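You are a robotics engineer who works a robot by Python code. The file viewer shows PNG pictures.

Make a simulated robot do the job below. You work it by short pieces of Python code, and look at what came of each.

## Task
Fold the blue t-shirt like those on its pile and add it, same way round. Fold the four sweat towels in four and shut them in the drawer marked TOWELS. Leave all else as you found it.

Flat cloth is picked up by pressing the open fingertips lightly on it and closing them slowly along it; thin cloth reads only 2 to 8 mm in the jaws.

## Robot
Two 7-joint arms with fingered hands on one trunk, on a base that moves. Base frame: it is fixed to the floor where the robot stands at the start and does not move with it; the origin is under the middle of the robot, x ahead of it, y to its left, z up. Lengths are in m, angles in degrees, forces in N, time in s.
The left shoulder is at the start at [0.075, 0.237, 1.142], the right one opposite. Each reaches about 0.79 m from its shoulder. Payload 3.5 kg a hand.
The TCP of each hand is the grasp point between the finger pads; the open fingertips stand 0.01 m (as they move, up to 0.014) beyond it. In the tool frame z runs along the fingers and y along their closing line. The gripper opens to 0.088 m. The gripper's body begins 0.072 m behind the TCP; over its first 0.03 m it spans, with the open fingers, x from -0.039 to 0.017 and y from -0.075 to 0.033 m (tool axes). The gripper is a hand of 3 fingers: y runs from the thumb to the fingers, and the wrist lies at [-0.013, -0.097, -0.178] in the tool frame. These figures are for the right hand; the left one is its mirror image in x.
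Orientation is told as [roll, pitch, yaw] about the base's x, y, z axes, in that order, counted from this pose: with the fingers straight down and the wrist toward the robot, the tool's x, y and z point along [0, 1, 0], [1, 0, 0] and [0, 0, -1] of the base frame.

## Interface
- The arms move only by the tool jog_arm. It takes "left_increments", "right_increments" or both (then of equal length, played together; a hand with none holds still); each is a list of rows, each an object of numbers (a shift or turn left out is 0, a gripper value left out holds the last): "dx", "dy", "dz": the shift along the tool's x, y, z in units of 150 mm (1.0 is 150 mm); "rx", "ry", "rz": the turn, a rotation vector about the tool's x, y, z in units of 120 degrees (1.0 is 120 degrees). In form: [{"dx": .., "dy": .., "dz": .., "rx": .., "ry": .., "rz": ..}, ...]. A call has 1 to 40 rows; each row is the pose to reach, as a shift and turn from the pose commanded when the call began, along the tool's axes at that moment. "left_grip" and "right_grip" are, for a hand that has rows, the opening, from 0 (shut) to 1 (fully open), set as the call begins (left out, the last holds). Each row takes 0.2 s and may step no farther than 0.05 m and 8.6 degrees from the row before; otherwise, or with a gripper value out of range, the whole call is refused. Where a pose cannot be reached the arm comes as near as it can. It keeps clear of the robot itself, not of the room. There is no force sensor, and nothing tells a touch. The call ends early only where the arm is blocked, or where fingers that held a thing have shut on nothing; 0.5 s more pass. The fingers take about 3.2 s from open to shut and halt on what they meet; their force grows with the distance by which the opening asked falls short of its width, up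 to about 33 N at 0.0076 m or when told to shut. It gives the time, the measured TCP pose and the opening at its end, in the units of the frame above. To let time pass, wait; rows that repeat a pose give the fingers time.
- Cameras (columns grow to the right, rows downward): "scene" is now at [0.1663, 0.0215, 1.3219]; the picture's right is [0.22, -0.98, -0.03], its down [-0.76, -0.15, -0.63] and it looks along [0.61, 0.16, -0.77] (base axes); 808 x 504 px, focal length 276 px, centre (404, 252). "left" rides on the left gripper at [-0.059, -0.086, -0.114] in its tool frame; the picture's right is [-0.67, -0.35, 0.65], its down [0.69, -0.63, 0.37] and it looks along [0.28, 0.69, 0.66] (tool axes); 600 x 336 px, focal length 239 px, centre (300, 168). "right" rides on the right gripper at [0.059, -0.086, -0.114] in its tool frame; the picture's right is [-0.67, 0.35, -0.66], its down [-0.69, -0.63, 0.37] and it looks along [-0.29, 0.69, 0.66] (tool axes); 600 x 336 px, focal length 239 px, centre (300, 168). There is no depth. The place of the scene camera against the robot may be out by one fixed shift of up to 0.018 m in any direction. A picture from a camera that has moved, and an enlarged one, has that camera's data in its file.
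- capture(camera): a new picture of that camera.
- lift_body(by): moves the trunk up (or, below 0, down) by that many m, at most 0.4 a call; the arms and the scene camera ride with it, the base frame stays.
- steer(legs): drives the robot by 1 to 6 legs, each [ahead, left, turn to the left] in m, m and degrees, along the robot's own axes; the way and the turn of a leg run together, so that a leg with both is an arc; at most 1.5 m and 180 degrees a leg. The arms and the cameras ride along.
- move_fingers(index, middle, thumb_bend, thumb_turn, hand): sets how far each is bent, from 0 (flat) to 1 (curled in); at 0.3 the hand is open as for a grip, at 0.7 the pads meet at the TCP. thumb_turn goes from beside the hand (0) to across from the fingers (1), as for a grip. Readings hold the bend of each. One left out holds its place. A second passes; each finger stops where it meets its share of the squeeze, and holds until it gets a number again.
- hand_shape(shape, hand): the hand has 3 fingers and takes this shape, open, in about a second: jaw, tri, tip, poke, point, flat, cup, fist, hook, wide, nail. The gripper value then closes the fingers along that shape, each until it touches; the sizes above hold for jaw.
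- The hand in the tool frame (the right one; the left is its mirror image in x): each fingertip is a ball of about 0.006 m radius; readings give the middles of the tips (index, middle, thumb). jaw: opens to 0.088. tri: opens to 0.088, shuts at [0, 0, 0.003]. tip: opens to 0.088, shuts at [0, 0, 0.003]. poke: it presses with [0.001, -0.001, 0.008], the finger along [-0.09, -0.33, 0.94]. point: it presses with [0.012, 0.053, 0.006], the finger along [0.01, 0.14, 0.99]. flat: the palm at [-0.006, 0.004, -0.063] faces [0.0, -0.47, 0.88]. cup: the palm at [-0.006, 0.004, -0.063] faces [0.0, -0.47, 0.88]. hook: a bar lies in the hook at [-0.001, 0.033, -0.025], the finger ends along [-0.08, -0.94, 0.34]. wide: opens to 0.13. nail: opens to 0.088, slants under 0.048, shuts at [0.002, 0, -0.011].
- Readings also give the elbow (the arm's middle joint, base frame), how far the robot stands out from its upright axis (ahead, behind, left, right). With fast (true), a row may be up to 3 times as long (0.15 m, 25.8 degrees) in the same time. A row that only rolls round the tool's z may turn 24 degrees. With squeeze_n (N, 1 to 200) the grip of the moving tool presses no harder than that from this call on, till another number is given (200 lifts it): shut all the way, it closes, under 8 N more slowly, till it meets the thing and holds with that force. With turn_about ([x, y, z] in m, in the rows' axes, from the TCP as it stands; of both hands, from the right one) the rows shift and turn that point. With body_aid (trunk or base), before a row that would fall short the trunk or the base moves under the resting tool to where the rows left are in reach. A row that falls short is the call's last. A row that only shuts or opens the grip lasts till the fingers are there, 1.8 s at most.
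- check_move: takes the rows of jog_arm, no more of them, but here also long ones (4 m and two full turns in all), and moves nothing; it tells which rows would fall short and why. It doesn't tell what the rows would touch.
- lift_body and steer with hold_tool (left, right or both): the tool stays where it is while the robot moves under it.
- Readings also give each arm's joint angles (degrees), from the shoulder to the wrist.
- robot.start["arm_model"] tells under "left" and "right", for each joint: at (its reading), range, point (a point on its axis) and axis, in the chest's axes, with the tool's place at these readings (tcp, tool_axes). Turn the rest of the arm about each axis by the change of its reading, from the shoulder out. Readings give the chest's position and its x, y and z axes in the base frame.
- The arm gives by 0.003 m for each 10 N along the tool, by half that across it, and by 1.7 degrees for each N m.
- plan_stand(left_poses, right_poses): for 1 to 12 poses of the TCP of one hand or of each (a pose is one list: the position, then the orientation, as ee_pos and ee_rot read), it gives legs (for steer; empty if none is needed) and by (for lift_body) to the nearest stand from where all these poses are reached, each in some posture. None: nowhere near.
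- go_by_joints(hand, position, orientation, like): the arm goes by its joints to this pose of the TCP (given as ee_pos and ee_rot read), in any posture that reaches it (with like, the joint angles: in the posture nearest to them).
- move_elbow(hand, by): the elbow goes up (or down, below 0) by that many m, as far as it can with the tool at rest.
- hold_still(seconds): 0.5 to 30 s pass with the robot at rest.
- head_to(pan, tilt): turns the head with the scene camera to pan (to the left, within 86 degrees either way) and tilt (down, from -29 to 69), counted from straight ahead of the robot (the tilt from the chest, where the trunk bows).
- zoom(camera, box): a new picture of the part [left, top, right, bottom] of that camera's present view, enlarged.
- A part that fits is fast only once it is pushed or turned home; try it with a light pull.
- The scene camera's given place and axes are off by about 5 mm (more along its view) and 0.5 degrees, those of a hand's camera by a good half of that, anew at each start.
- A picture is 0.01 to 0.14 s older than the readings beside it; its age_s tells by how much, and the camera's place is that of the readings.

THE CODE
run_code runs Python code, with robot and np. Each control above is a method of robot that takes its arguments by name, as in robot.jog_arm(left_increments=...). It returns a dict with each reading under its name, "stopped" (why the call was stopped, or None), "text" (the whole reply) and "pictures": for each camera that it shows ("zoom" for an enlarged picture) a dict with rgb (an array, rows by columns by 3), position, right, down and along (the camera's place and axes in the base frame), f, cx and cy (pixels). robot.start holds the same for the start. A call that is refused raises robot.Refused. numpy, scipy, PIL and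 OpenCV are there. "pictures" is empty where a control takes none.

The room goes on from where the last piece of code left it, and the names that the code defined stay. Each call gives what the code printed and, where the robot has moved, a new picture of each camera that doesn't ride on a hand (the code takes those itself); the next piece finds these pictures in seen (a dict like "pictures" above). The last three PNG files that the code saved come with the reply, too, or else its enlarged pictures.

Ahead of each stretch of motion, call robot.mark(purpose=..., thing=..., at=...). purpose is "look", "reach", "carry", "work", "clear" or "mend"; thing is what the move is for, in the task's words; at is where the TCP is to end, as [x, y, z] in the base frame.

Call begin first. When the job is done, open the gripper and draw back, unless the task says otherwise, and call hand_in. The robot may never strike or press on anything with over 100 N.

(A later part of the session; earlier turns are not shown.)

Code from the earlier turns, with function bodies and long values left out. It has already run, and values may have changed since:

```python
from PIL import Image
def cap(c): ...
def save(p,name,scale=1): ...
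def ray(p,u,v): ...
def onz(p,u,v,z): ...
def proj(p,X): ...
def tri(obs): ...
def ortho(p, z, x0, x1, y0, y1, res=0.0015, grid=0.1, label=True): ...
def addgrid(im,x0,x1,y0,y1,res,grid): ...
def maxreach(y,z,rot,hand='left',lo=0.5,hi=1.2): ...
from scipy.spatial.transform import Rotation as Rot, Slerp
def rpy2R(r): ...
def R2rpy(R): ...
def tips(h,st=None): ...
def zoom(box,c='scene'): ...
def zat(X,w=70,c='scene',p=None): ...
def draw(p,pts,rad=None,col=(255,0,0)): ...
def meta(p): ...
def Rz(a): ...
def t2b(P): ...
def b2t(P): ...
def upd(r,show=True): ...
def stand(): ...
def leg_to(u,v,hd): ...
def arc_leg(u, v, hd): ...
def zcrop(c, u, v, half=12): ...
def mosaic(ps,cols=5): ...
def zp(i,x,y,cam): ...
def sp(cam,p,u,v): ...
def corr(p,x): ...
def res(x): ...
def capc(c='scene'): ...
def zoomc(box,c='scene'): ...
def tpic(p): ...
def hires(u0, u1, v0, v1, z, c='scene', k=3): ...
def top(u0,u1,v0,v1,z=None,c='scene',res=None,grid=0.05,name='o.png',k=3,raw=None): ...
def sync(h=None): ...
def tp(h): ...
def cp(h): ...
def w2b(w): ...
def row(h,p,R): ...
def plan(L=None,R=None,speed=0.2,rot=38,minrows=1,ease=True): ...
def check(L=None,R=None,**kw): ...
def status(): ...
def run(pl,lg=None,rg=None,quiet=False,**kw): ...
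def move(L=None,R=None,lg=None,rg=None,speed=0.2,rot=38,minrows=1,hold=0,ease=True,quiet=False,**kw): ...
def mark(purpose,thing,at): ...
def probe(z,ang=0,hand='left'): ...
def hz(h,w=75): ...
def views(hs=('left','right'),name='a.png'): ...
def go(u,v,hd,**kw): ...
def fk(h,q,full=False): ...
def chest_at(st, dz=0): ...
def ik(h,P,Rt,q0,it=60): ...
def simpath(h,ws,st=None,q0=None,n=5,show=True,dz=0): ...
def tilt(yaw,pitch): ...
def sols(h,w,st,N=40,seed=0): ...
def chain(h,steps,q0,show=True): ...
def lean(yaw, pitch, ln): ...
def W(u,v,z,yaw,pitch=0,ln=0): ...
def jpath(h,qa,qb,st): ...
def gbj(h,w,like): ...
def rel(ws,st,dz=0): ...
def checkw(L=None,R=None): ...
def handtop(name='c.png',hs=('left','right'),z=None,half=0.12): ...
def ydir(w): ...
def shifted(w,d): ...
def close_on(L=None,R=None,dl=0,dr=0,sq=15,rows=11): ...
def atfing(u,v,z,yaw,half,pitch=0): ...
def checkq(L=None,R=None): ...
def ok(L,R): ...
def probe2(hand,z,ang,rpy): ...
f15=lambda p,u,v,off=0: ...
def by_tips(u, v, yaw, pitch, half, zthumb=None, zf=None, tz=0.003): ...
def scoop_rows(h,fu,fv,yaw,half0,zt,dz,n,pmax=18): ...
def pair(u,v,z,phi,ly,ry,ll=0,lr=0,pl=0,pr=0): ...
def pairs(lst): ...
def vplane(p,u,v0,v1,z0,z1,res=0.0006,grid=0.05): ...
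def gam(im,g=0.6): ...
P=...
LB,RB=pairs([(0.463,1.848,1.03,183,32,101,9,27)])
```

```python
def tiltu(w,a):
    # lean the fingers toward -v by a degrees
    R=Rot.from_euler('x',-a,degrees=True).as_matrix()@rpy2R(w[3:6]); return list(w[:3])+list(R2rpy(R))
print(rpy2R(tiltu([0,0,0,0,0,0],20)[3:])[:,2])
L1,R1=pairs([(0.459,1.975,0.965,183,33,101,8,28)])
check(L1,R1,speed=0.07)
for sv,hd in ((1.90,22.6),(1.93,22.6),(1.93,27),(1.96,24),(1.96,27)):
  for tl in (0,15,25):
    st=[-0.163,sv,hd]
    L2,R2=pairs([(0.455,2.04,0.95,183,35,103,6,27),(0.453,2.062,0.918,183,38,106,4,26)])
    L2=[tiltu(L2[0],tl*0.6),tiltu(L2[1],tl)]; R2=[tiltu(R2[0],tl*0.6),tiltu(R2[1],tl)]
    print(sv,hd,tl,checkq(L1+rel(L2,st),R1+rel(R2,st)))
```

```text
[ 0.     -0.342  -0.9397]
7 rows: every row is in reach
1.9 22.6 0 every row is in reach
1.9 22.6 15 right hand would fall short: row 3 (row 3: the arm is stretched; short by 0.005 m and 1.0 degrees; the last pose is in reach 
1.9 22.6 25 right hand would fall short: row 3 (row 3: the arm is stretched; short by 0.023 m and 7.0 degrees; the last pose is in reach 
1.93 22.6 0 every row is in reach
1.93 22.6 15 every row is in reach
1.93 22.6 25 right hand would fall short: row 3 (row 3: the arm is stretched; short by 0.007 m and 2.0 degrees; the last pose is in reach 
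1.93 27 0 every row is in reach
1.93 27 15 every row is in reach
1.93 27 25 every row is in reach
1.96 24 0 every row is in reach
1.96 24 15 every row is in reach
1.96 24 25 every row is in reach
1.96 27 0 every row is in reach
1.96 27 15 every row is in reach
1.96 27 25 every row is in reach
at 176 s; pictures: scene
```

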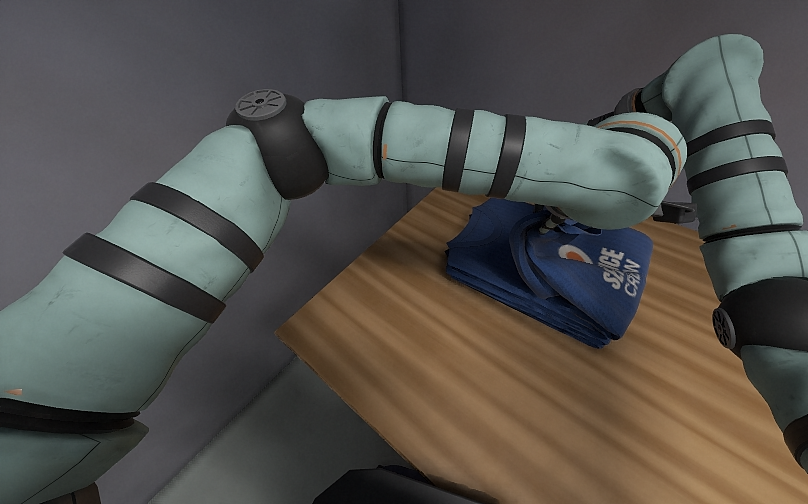

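```python
L1,R1=pairs([(0.459,1.978,0.995,183,33,101,8,28)])
mark('carry','blue t-shirt',[0.36,2.055,0.918])
if check(L1,R1,speed=0.07):
    move(L1,R1,speed=0.07,quiet=True)
    r=go(-0.163,1.945,25,hold_tool='both')
    L2,R2=pairs([(0.456,2.02,0.965,183,35,103,6,27),(0.454,2.052,0.925,183,38,106,4,26)])
    L2=[tiltu(L2[0],10),tiltu(L2[1],20)]; R2=[tiltu(R2[0],10),tiltu(R2[1],20)]
    if check(L2,R2,speed=0.07):
        move(L2,R2,speed=0.07)
    Zc=tpic(zoomc([380,60,808,440]))
    save(gam(ortho(Zc,0.888,0.25,0.7,1.65,2.25,0.0006,0.05)),'b.png')
    save(gam(np.vstack([cap('left')['rgb'],cap('right')['rgb']]),0.8),'c.png',1.5)
```

```text
5 rows: every row is in reach
left at [ 0.3654  1.9693  0.9951 -4.3    -6.8    33.4   ] err mm [0. 0. 0.] w 0.0 elbow [0.108 2.176 1.184] [110.7, 1.0, -78.1, 70.5, 89.1, -108.8, 138.3]
right at [  0.5533   1.9791   0.9949 -27.6      5.      99.6   ] err mm [0. 0. 0.] w 0.0 elbow [0.281 1.756 1.024] [61.7, 35.2, -1.7, 73.0, 88.9, -107.3, -34.7]
t 180.7 stand [-0.1599  1.9413 25.    ] chest [-0.146   1.9499  1.1387] [-0.216, 0.238]
9 rows: every row is in reach
left at [  0.3596   2.0476   0.9251 -18.3      9.1     37.3   ] err mm [-0.   0.6  0.1] w 0.0 elbow [0.09  2.29  1.122] [93.2, 18.5, -75.0, 84.9, 80.9, -91.5, 136.2]
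right at [  0.5489   2.0572   0.9251 -19.7     26.2    106.1   ] err mm [0.5 0.3 0.1] w 0.0 elbow [0.28  1.857 1.068] [77.1, 22.5, -17.8, 43.9, 74.0, -104.7, -41.2]
t 183.1 stand [-0.1599  1.9413 24.9   ] chest [-0.146   1.9507  1.1387] [-0.216, 0.238]
at 186 s; pictures: scene, b.png, c.png
```

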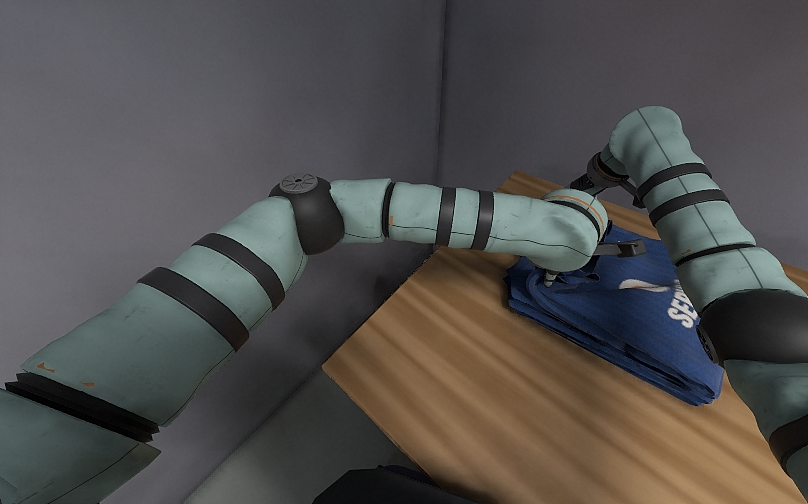

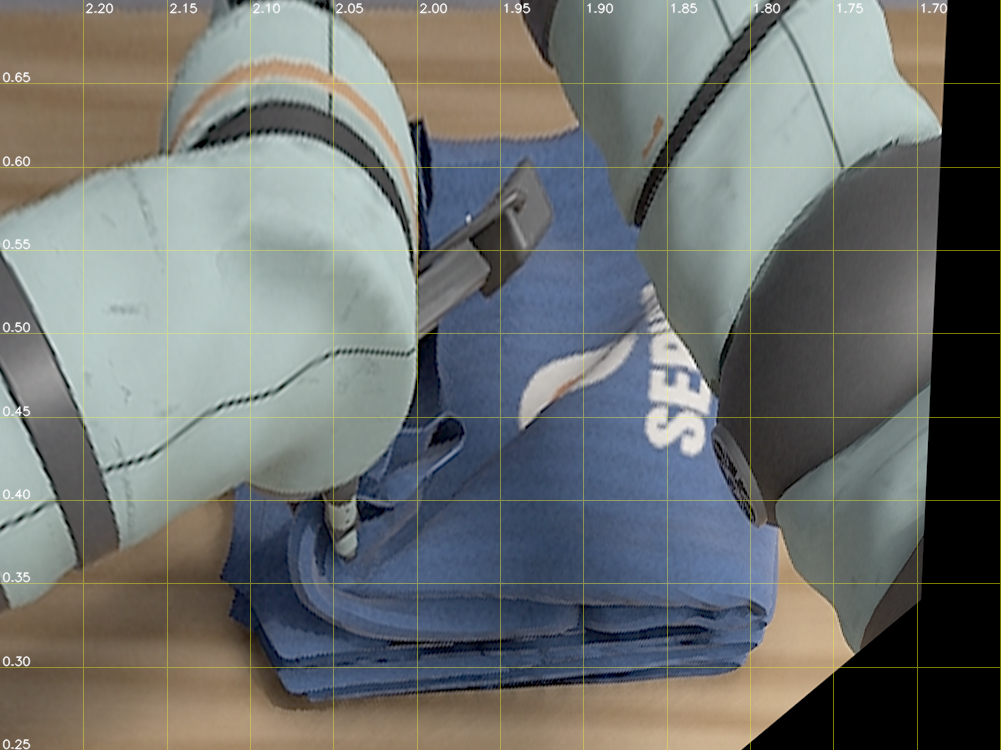

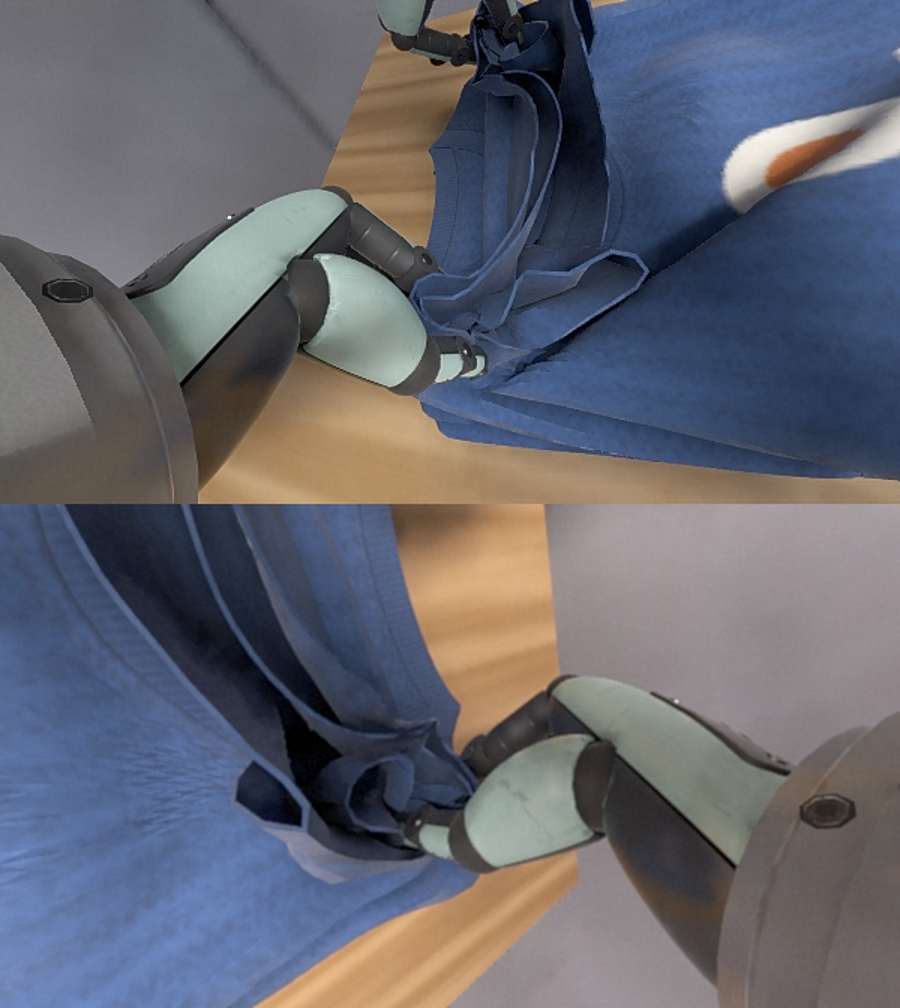

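```python
l=cp('left'); r_=cp('right')
def add(w,du=0,dv=0,dz=0): 
    w=list(w); w[0]+=du; w[1]+=dv; w[2]+=dz; return w
Lw=[add(l,0,0.004,-0.010),add(l,-0.004,0.04,-0.014),add(l,-0.008,0.085,-0.016),add(l,-0.01,0.11,0.02)]
Rw=[add(r_,0,0.004,-0.010),add(r_,0.002,0.04,-0.014),add(r_,0.002,0.08,-0.016),add(r_,-0.01,0.10,0.02)]
check(Lw,Rw,speed=0.05)
for tl in (-10,-20):
    Rw2=[Rw[0],tiltu(Rw[1],tl/3),tiltu(Rw[2],tl*2/3),tiltu(Rw[3],tl)]
    check(Lw,Rw2,speed=0.05)
```

```text
16 rows: right hand would fall short: row 6, 7, 8, 9, 10, 11, 12, 13, 14, 15, 16 (row 6: the arm is stretched; short by 0.004 m and 0.0 degrees; the last pose is in reach with the trunk moved by -0.1 m; with body_aid the robot looks for a place from which the rows are in reach)
16 rows: right hand would fall short: row 8, 9, 10, 11, 12, 13, 14, 15, 16 (row 8: the arm is stretched; short by 0.006 m and 0.0 degrees; the last pose is in reach with the trunk moved by -0.15 m; with body_aid the robot looks for a place from which the rows are in reach)
16 rows: every row is in reach
at 191 s; pictures: scene
```

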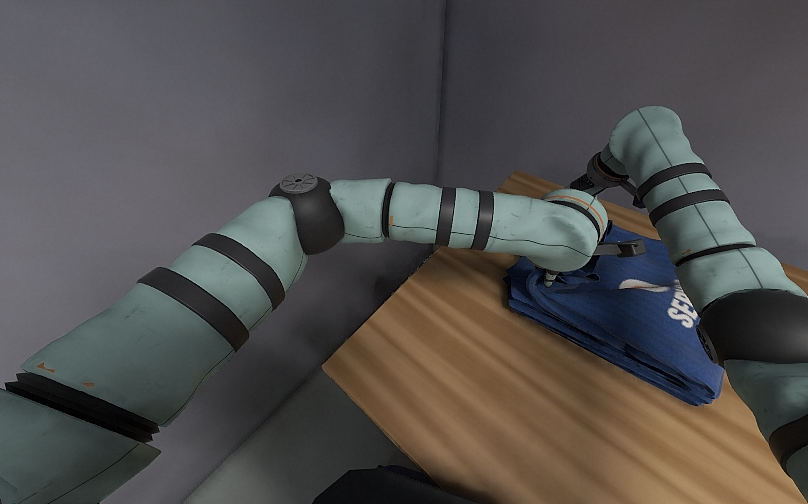

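```python
Lw2=[Lw[0],tiltu(Lw[1],-6),tiltu(Lw[2],-13),tiltu(Lw[3],-20)]
if check(Lw2,Rw2,speed=0.05):
    mark('clear','blue t-shirt',Lw2[-1])
    move(Lw2,Rw2,lg=0.5,rg=0.5,speed=0.045)
    Zc=tpic(zoomc([430,140,808,440]))
    save(gam(ortho(Zc,0.888,0.25,0.7,1.65,2.25,0.0006,0.05)),'b.png')
    save(gam(np.vstack([cap('left')['rgb'],cap('right')['rgb']]),0.8),'c.png',1.5)
```

```text
16 rows: every row is in reach
left at [ 0.3496  2.1578  0.9454 -2.4    -3.3    37.8   ] err mm [-0.1  0.7  0.4] w 0.0446 elbow [0.073 2.331 1.156] [97.0, 28.4, -80.2, 91.7, 83.3, -104.2, 133.3]
right at [  0.5391   2.158    0.9447 -25.       7.1    104.3   ] err mm [ 0.7  1.  -0.3] w 0.0443 elbow [0.27  1.891 1.079] [80.8, 16.6, -13.8, 37.0, 73.3, -84.4, -48.8]
t 198.7 stand [-0.1599  1.9413 25.    ] chest [-0.1461  1.9513  1.1387] [-0.216, 0.238]
at 199 s; pictures: scene, b.png, c.png
```

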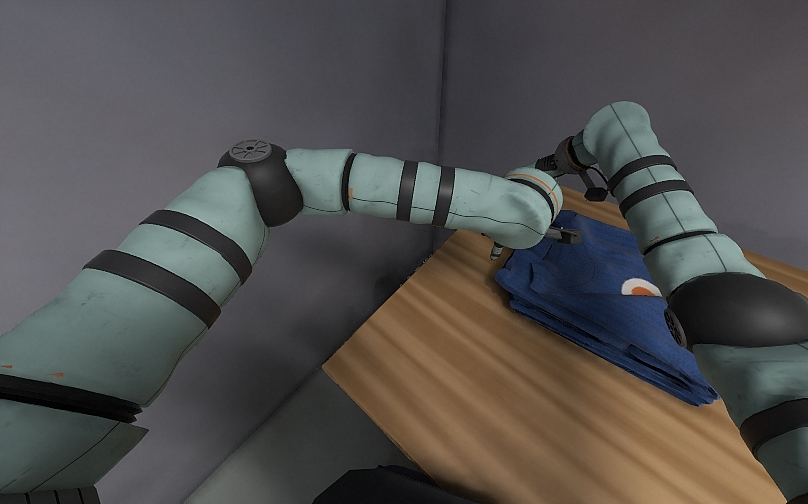

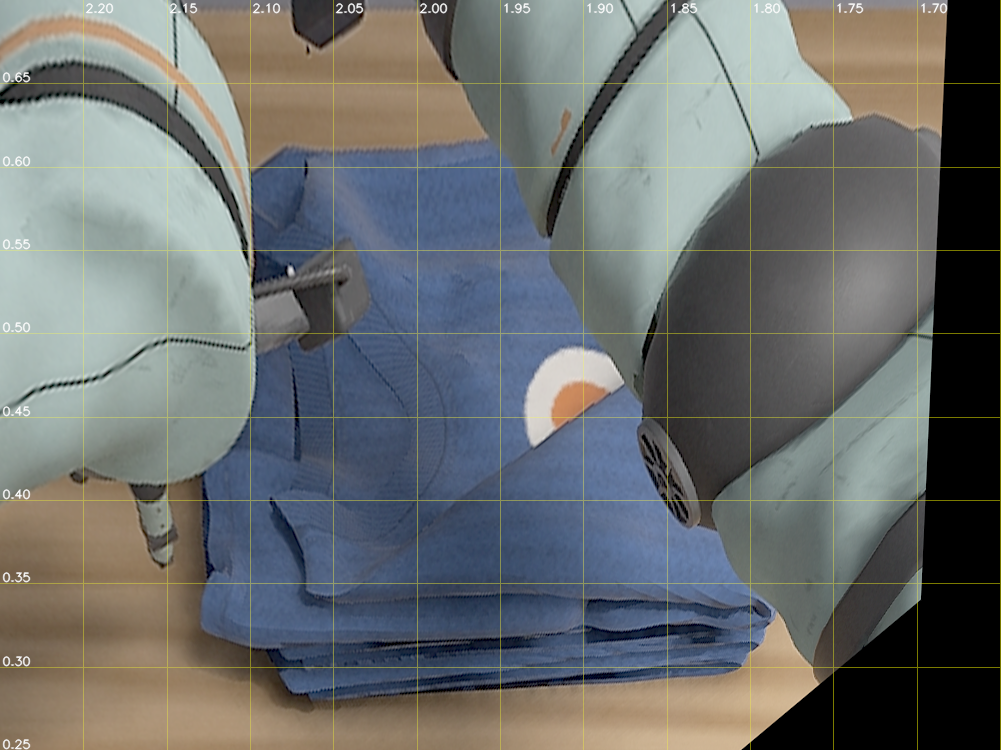

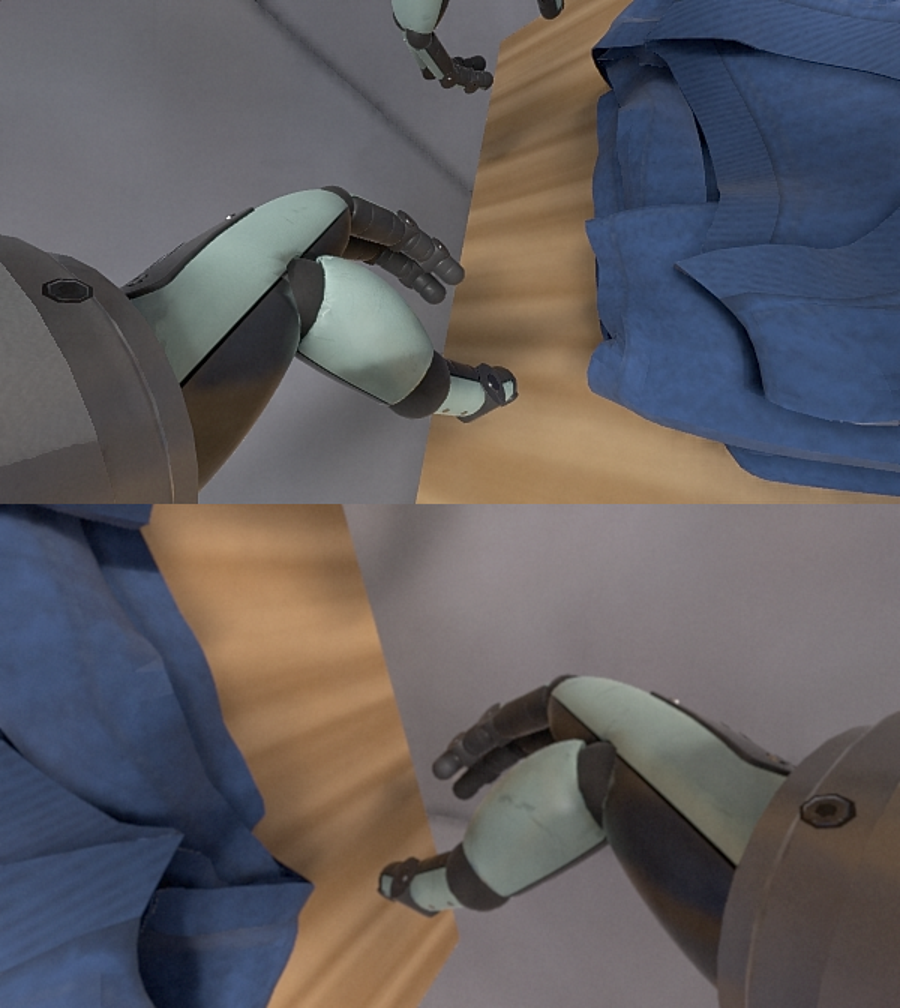

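```python
hl=W(0.365,2.02,0.965,25,0,4); hr=W(0.555,2.03,0.965,100,0,24)
Lw=[add(cp('left'),0,-0.04,0.025),hl]; Rw=[add(cp('right'),0,-0.04,0.025),hr]
if check(Lw,Rw,speed=0.12):
    mark('reach','blue t-shirt',[0.36,2.035,0.89])
    move(Lw,Rw,lg=0.0,rg=0.0,speed=0.12)
    Lc=tpic(capc('left')); Rc=tpic(capc('right')); Zc=tpic(zoomc([430,140,808,440]))
    save(gam(np.hstack([ortho(p,0.89,0.27,0.67,1.75,2.2,0.0008,0.05) for p in (Zc,Lc,Rc)])),'b.png')
    save(gam(np.vstack([Lc['rgb'],Rc['rgb']]),0.8),'c.png',1.5)
    save(gam(Zc['rgb']),'a.png',1.5)
```

```text
8 rows: every row is in reach
left at [ 0.3647  2.0201  0.9655 -1.7    -3.7    25.1   ] err mm [-0.3  0.1  0.5] w 0.0 elbow [0.105 2.234 1.16 ] [103.0, 10.1, -77.5, 79.1, 83.4, -102.5, 125.6]
right at [  0.5549   2.0302   0.9647 -23.8      4.      99.4   ] err mm [-0.1  0.2 -0.3] w 0.0 elbow [0.282 1.792 1.031] [66.0, 30.3, -6.5, 62.7, 84.5, -100.0, -37.1]
t 200.8 stand [-0.1599  1.9413 25.    ] chest [-0.146   1.9503  1.1387] [-0.216, 0.238]
at 203 s; pictures: scene, b.png, c.png, a.png
```

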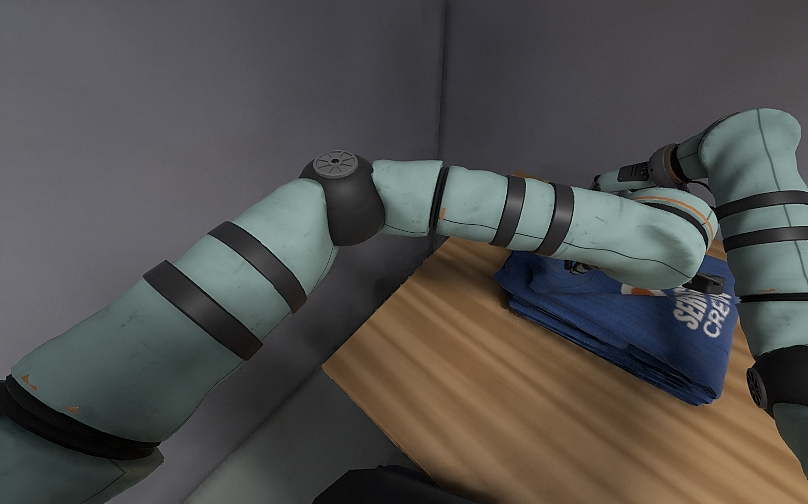

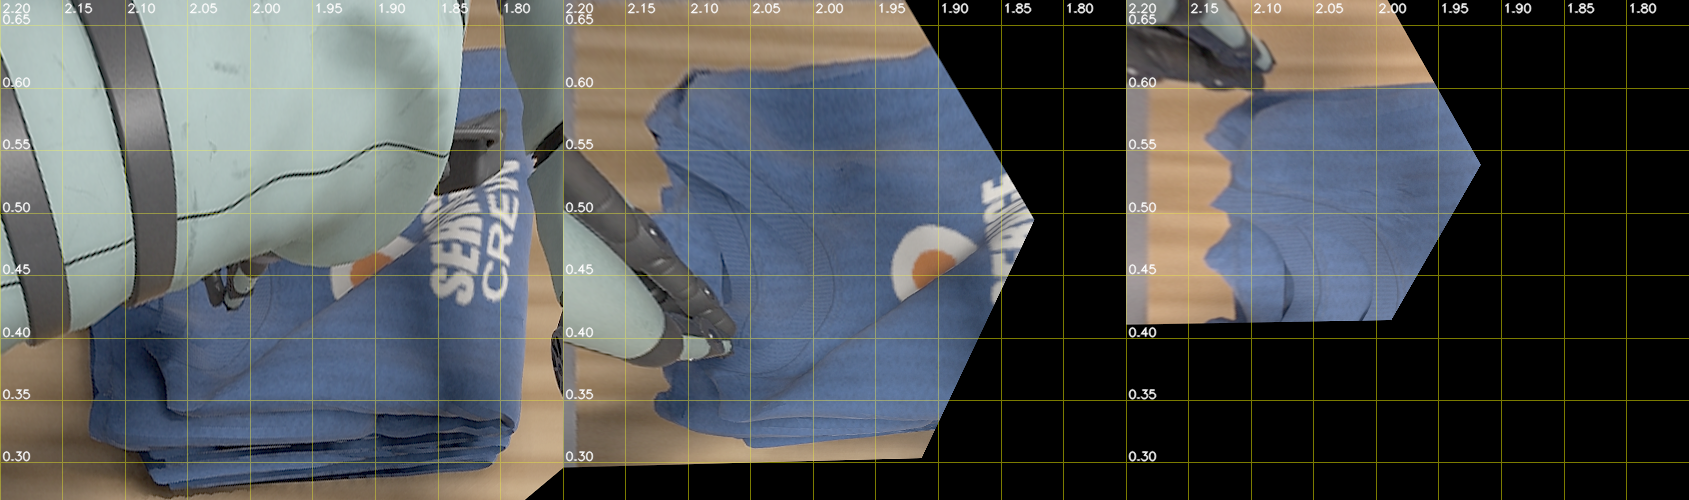

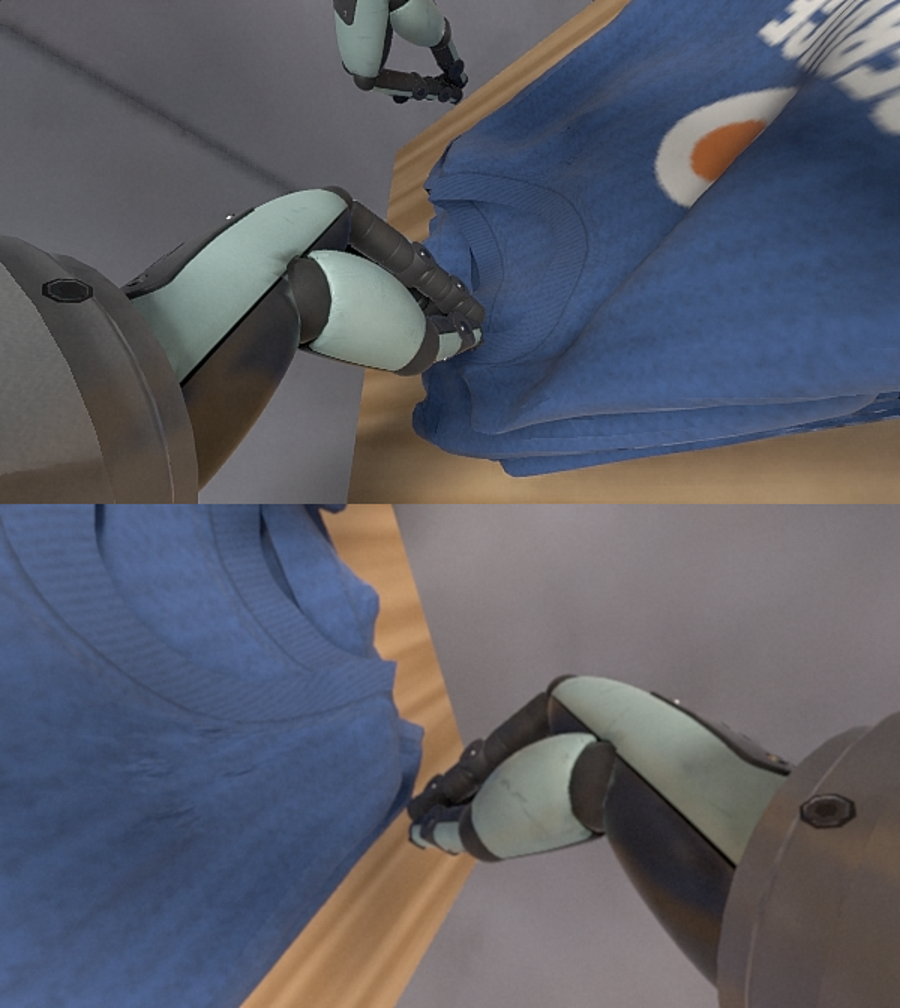

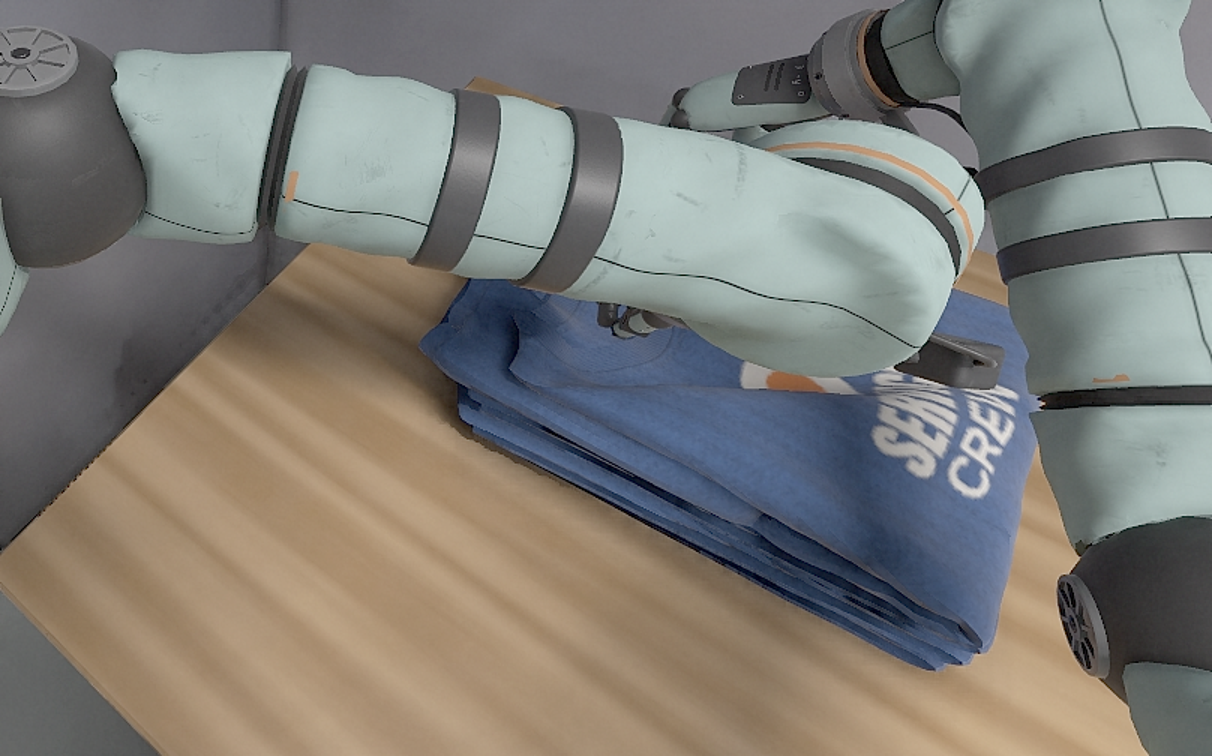

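```python
print('logo',tri([f15(Zc,745,389),f15(Lc,690,207)]))
print('shoulder',tri([f15(Zc,514,371),f15(Lc,478,430)]))
print('hem corner',tri([f15(Zc,421,346),f15(Lc,414,425)]))
print('far collar tip',tri([f15(Lc,427,186),f15(Rc,395,661,504)]))
print('neck low',tri([f15(Lc,587,245),f15(Rc,0,530,504)]))
save(gam(zoom([250,190,420,320],'left')['rgb']),'a.png',1.8)
```

```text
logo (array([0.4292, 1.9297, 0.8909]), [0.0005, 0.0005])
shoulder (array([0.3338, 2.0617, 0.9023]), [0.0004, 0.0004])
hem corner (array([0.3404, 2.1328, 0.8763]), [0.0064, 0.0064])
far collar tip (array([0.494 , 2.0708, 0.9424]), [0.0014, 0.0014])
neck low (array([0.4237, 1.9816, 0.8997]), [0.0001, 0.0001])
at 205 s; pictures: a.png
```

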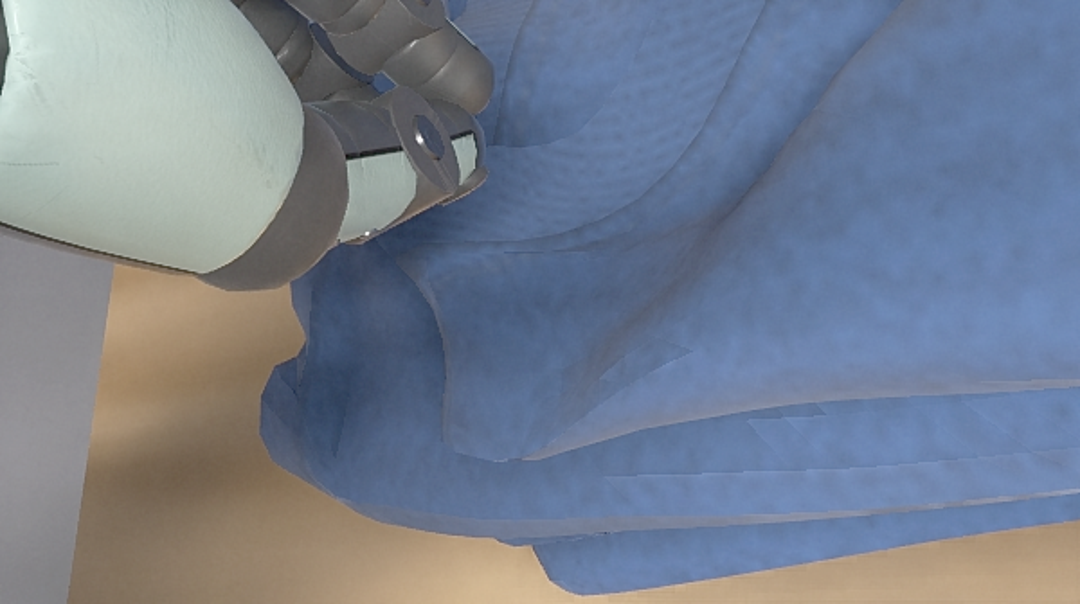

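```python
Lw=[W(0.361,2.022,0.915,25,0,4),W(0.360,2.026,0.891,25,0,4),W(0.347,2.061,0.890,25,0,4)]
Rw=[W(0.552,2.008,0.93,100,0,24),W(0.552,2.012,0.894,100,0,24),W(0.555,2.047,0.893,100,0,25)]
if check(Lw,Rw,speed=0.06):
    mark('work','blue t-shirt',Lw[-1])
    move(Lw,Rw,speed=0.05)
    def look3(z=0.89):
        global Lc,Rc,Zc
        Lc=tpic(capc('left')); Rc=tpic(capc('right')); Zc=tpic(zoomc([430,140,808,440]))
        save(gam(ortho(Zc,z,0.25,0.7,1.7,2.2,0.0006,0.05)),'b.png')
        save(gam(np.vstack([Lc['rgb'],Rc['rgb']]),0.7),'c.png',1.5)
    look3()
```

```text
12 rows: every row is in reach
left at [ 0.3466  2.0609  0.8897 -1.8    -3.7    25.1   ] err mm [-0.4 -0.1 -0.3] w 0.0 elbow [0.095 2.274 1.122] [94.6, 15.4, -84.2, 86.7, 73.5, -96.5, 128.4]
right at [  0.555    2.0468   0.8932 -24.3      4.2     98.9   ] err mm [-0.  -0.2  0.2] w 0.0 elbow [0.268 1.801 1.004] [61.9, 26.0, -8.1, 58.1, 76.8, -88.3, -45.6]
t 210.6 stand [-0.1599  1.9413 24.9   ] chest [-0.1465  1.9503  1.1392] [-0.216, 0.238]
at 213 s; pictures: scene, b.png, c.png
```

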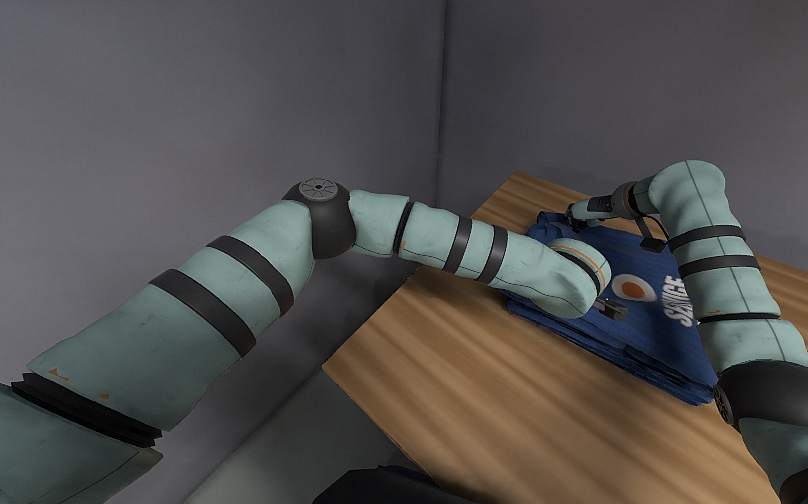

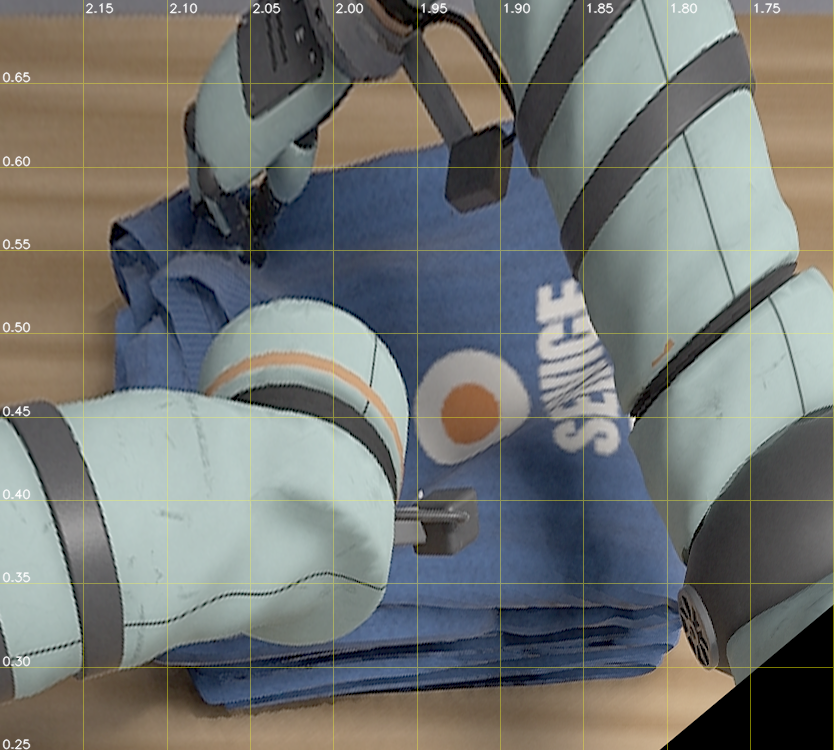

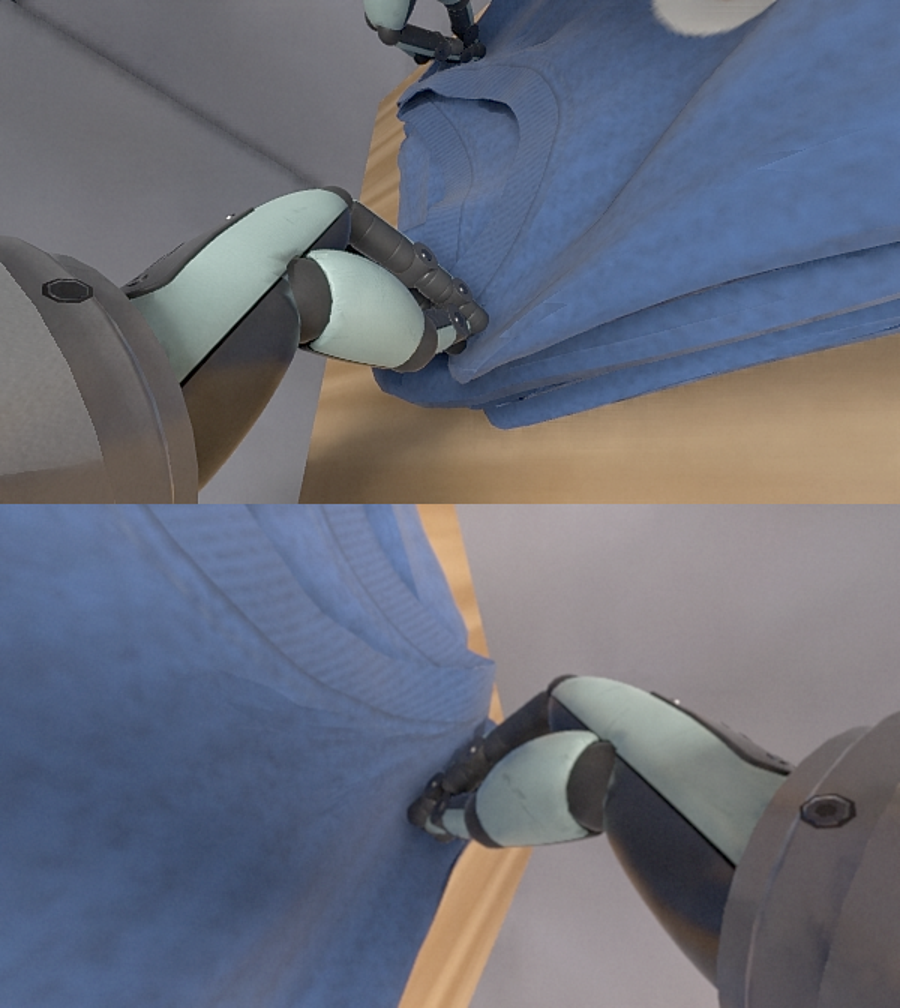

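```python
print(onz(Lc,462/1.5,380/1.5,0.893),onz(Lc,378/1.5,385/1.5,0.88),tri([f15(Lc,398,103),f15(Rc,494,660,504)]))
Lw=[W(0.338,2.078,0.888,25,0,4),W(0.334,2.088,0.90,25,0,4),W(0.335,2.085,0.95,22,0,4)]
Rw=[W(0.572,2.066,0.890,98,0,28),W(0.583,2.080,0.896,96,0,30),W(0.56,2.06,0.96,96,0,27)]
if check(Lw,Rw,speed=0.05):
    move(Lw,Rw,speed=0.05)
    look3()
```

```text
[0.3224 2.0595 0.893 ] [0.3328 2.127  0.88  ] (array([0.5033, 2.0933, 0.9168]), [0.0011, 0.0011])
14 rows: every row is in reach
left at [ 0.3348  2.0851  0.9497 -1.5    -3.8    22.2   ] err mm [-0.2  0.1 -0.3] w 0.0 elbow [0.084 2.308 1.158] [98.7, 23.9, -80.1, 95.6, 80.0, -99.4, 125.2]
right at [  0.5603   2.06     0.9595 -26.8      2.8     95.5   ] err mm [ 0.3  0.  -0.5] w 0.0 elbow [0.278 1.808 1.027] [66.5, 27.1, -7.9, 61.9, 76.3, -92.1, -36.7]
t 220.5 stand [-0.1599  1.9413 25.    ] chest [-0.1462  1.9507  1.1392] [-0.216, 0.238]
at 220 s; pictures: scene, b.png, c.png
```

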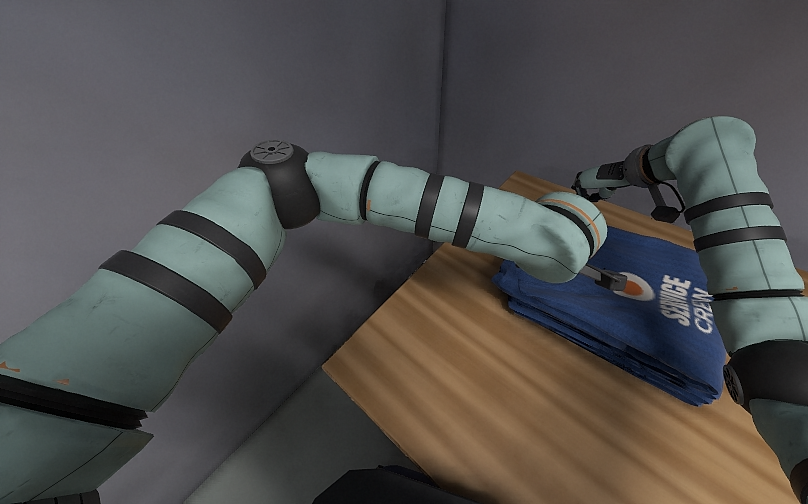

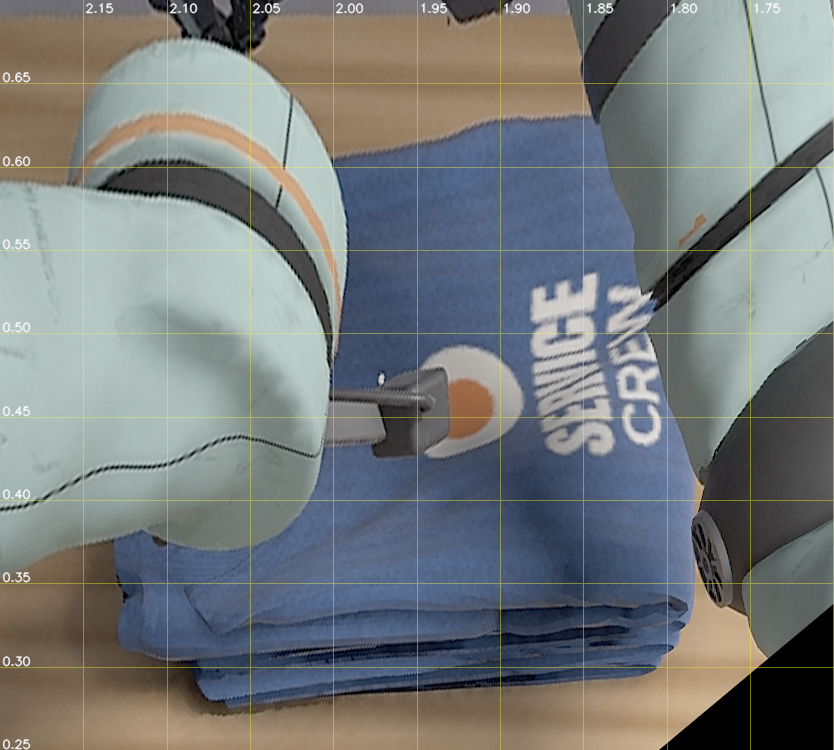

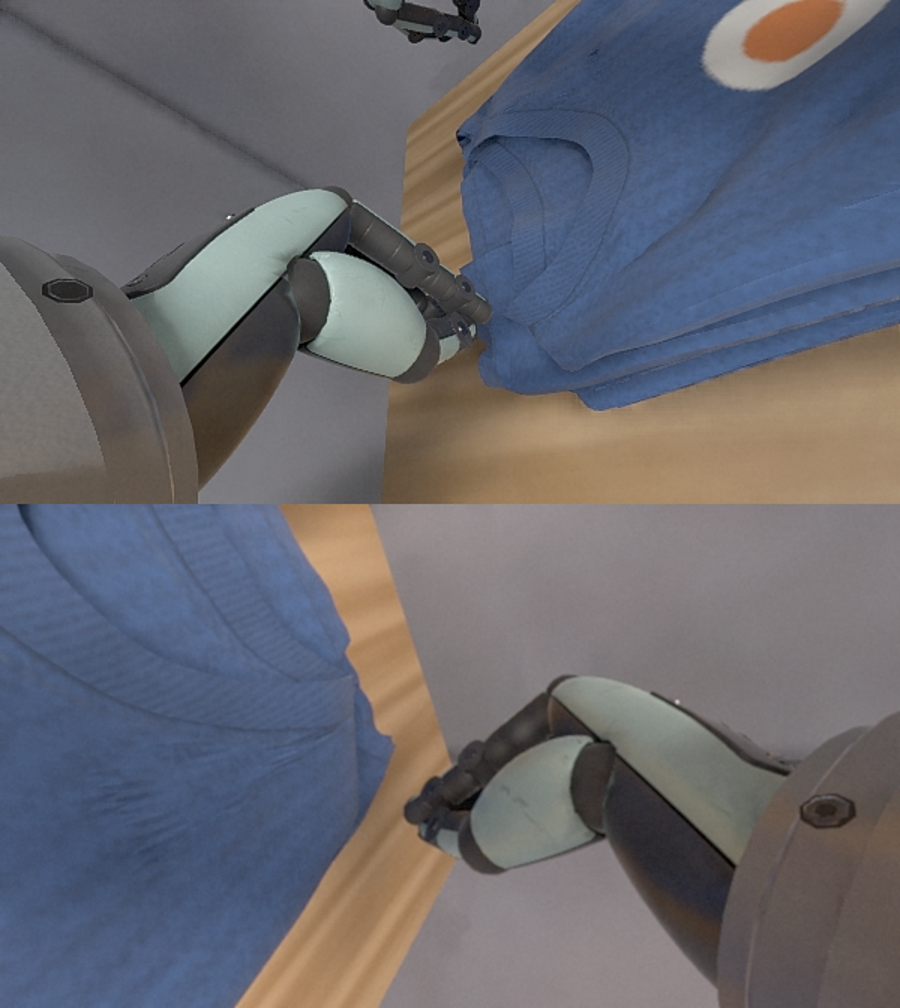

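```python
def inrob(x,y,z,yaw=0,st=None):
    s=stand() if st is None else st; p=Rz(s[2])@np.array([x,y,0]); return W(s[0]+p[0],s[1]+p[1],z,s[2]+yaw)
Lw=[inrob(0.50,0.05,1.0,-5),inrob(0.47,0.25,0.97,-10)]; Rw=[inrob(0.62,-0.22,1.01,50),inrob(0.47,-0.25,0.97,10)]
if check(Lw,Rw):
    mark('clear','blue t-shirt',Lw[-1])
    move(Lw,Rw,lg=0.68,rg=0.68)
    r=go(-0.30,1.80,0)
    Q=top(0.22,0.7,1.68,2.22,z=0.89,name='b.png',k=5,res=0.0006,raw='a.png')
    save(gam(np.array(Image.open('a.png')),0.7),'a.png'); save(gam(np.array(Image.open('b.png')),0.7),'b.png')
```

```text
12 rows: every row is in reach
left at [ 0.1603  2.3669  0.9702  0.2    -0.1    14.9   ] err mm [-0.1  0.4  0.2] w 0.0608 elbow [-0.189  2.489  1.189] [76.0, 87.8, -66.5, 129.4, 81.6, -70.4, 79.7]
right at [ 0.3708  1.9137  0.9701 -0.2     0.1    35.    ] err mm [-0.9  0.4  0.1] w 0.0614 elbow [0.223 1.628 0.98 ] [36.1, 50.4, -6.0, 127.3, 90.9, -122.6, 75.4]
t 223.9 stand [-0.1599  1.9413 25.    ] chest [-0.148   1.951   1.1387] [-0.216, 0.238]
left at [  0.1667   2.0468   0.9712   0.3     -0.2    -10.1   ] err mm [0. 0. 0.] w 0.0608 elbow [-0.097  2.307  1.189] [76.0, 87.7, -66.5, 129.5, 81.5, -70.5, 80.0]
right at [ 0.165   1.5477  0.9711  0.1    -0.1     9.9   ] err mm [0. 0. 0.] w 0.0614 elbow [-0.089  1.351  0.98 ] [36.0, 50.4, -5.8, 127.4, 91.0, -122.4, 75.4]
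t 226.0 stand [-0.3033  1.8002 -0.2   ] chest [-0.2888  1.801   1.1388] [-0.216, 0.238]
at 226 s; pictures: scene, a.png, b.png
```

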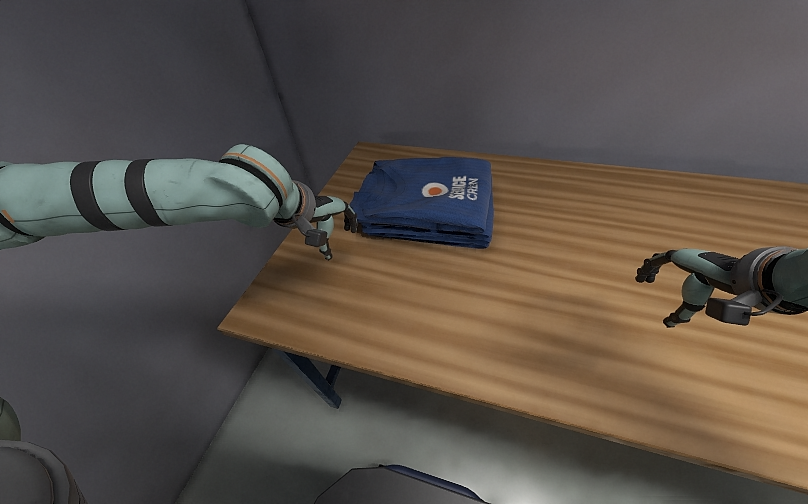

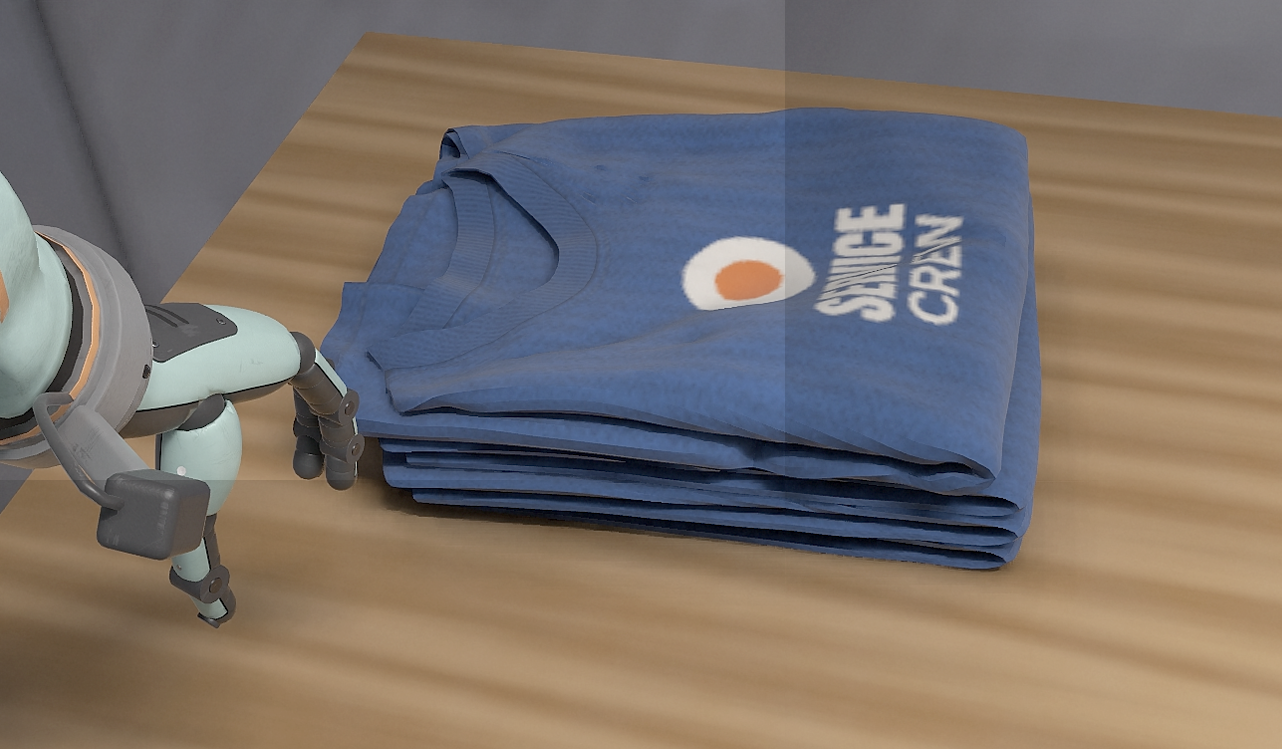

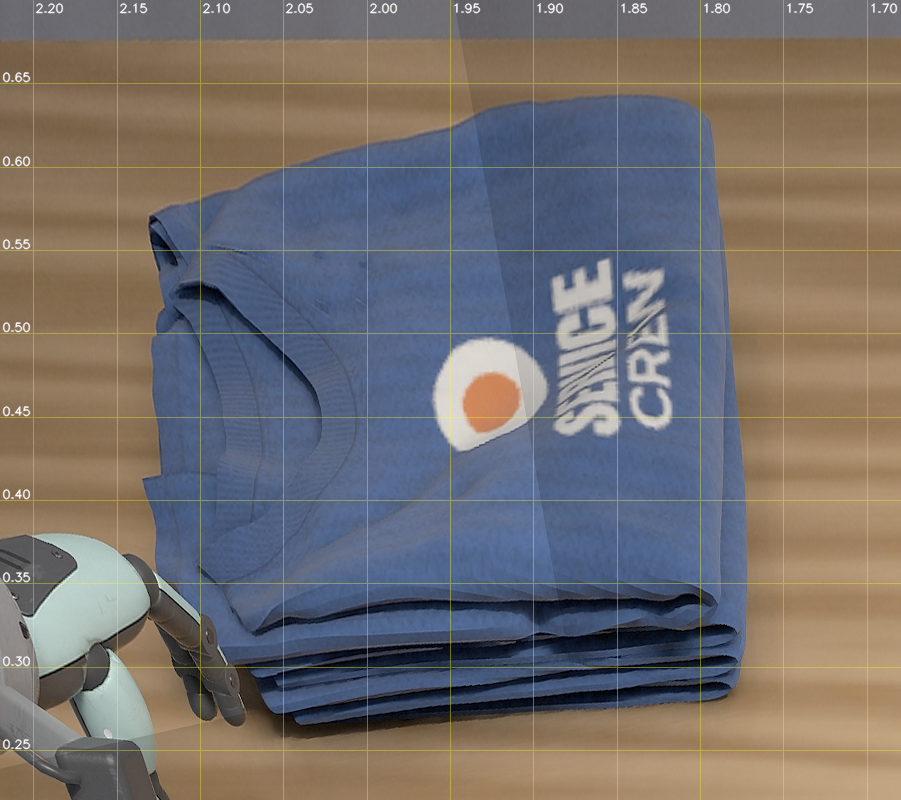

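```python
mark('reach','white sweat towel',[0.07,0.88,0.97])
r=go(-0.40,0.635,0)
r=upd(robot.head_to(pan=-5,tilt=42))
Q=top(-0.08,0.8,-0.05,1.0,name='b.png',k=3,res=0.0009,raw='a.png')
```

```text
left at [ 0.0746  0.8746  0.9698  0.2    -0.1    -9.9   ] err mm [0. 0. 0.] w 0.0608 elbow [-0.192  1.131  1.189] [76.0, 87.7, -66.5, 129.4, 81.6, -70.5, 79.9]
right at [ 0.0749  0.3757  0.9708  0.      0.1    10.2   ] err mm [0. 0. 0.] w 0.0614 elbow [-0.18   0.177  0.98 ] [36.0, 50.4, -5.8, 127.3, 91.0, -122.4, 75.4]
t 232.2 stand [-0.3988  0.6275  0.1   ] chest [-0.38    0.6274  1.1387] [-0.216, 0.238]
at 233 s; pictures: scene, b.png, a.png
```

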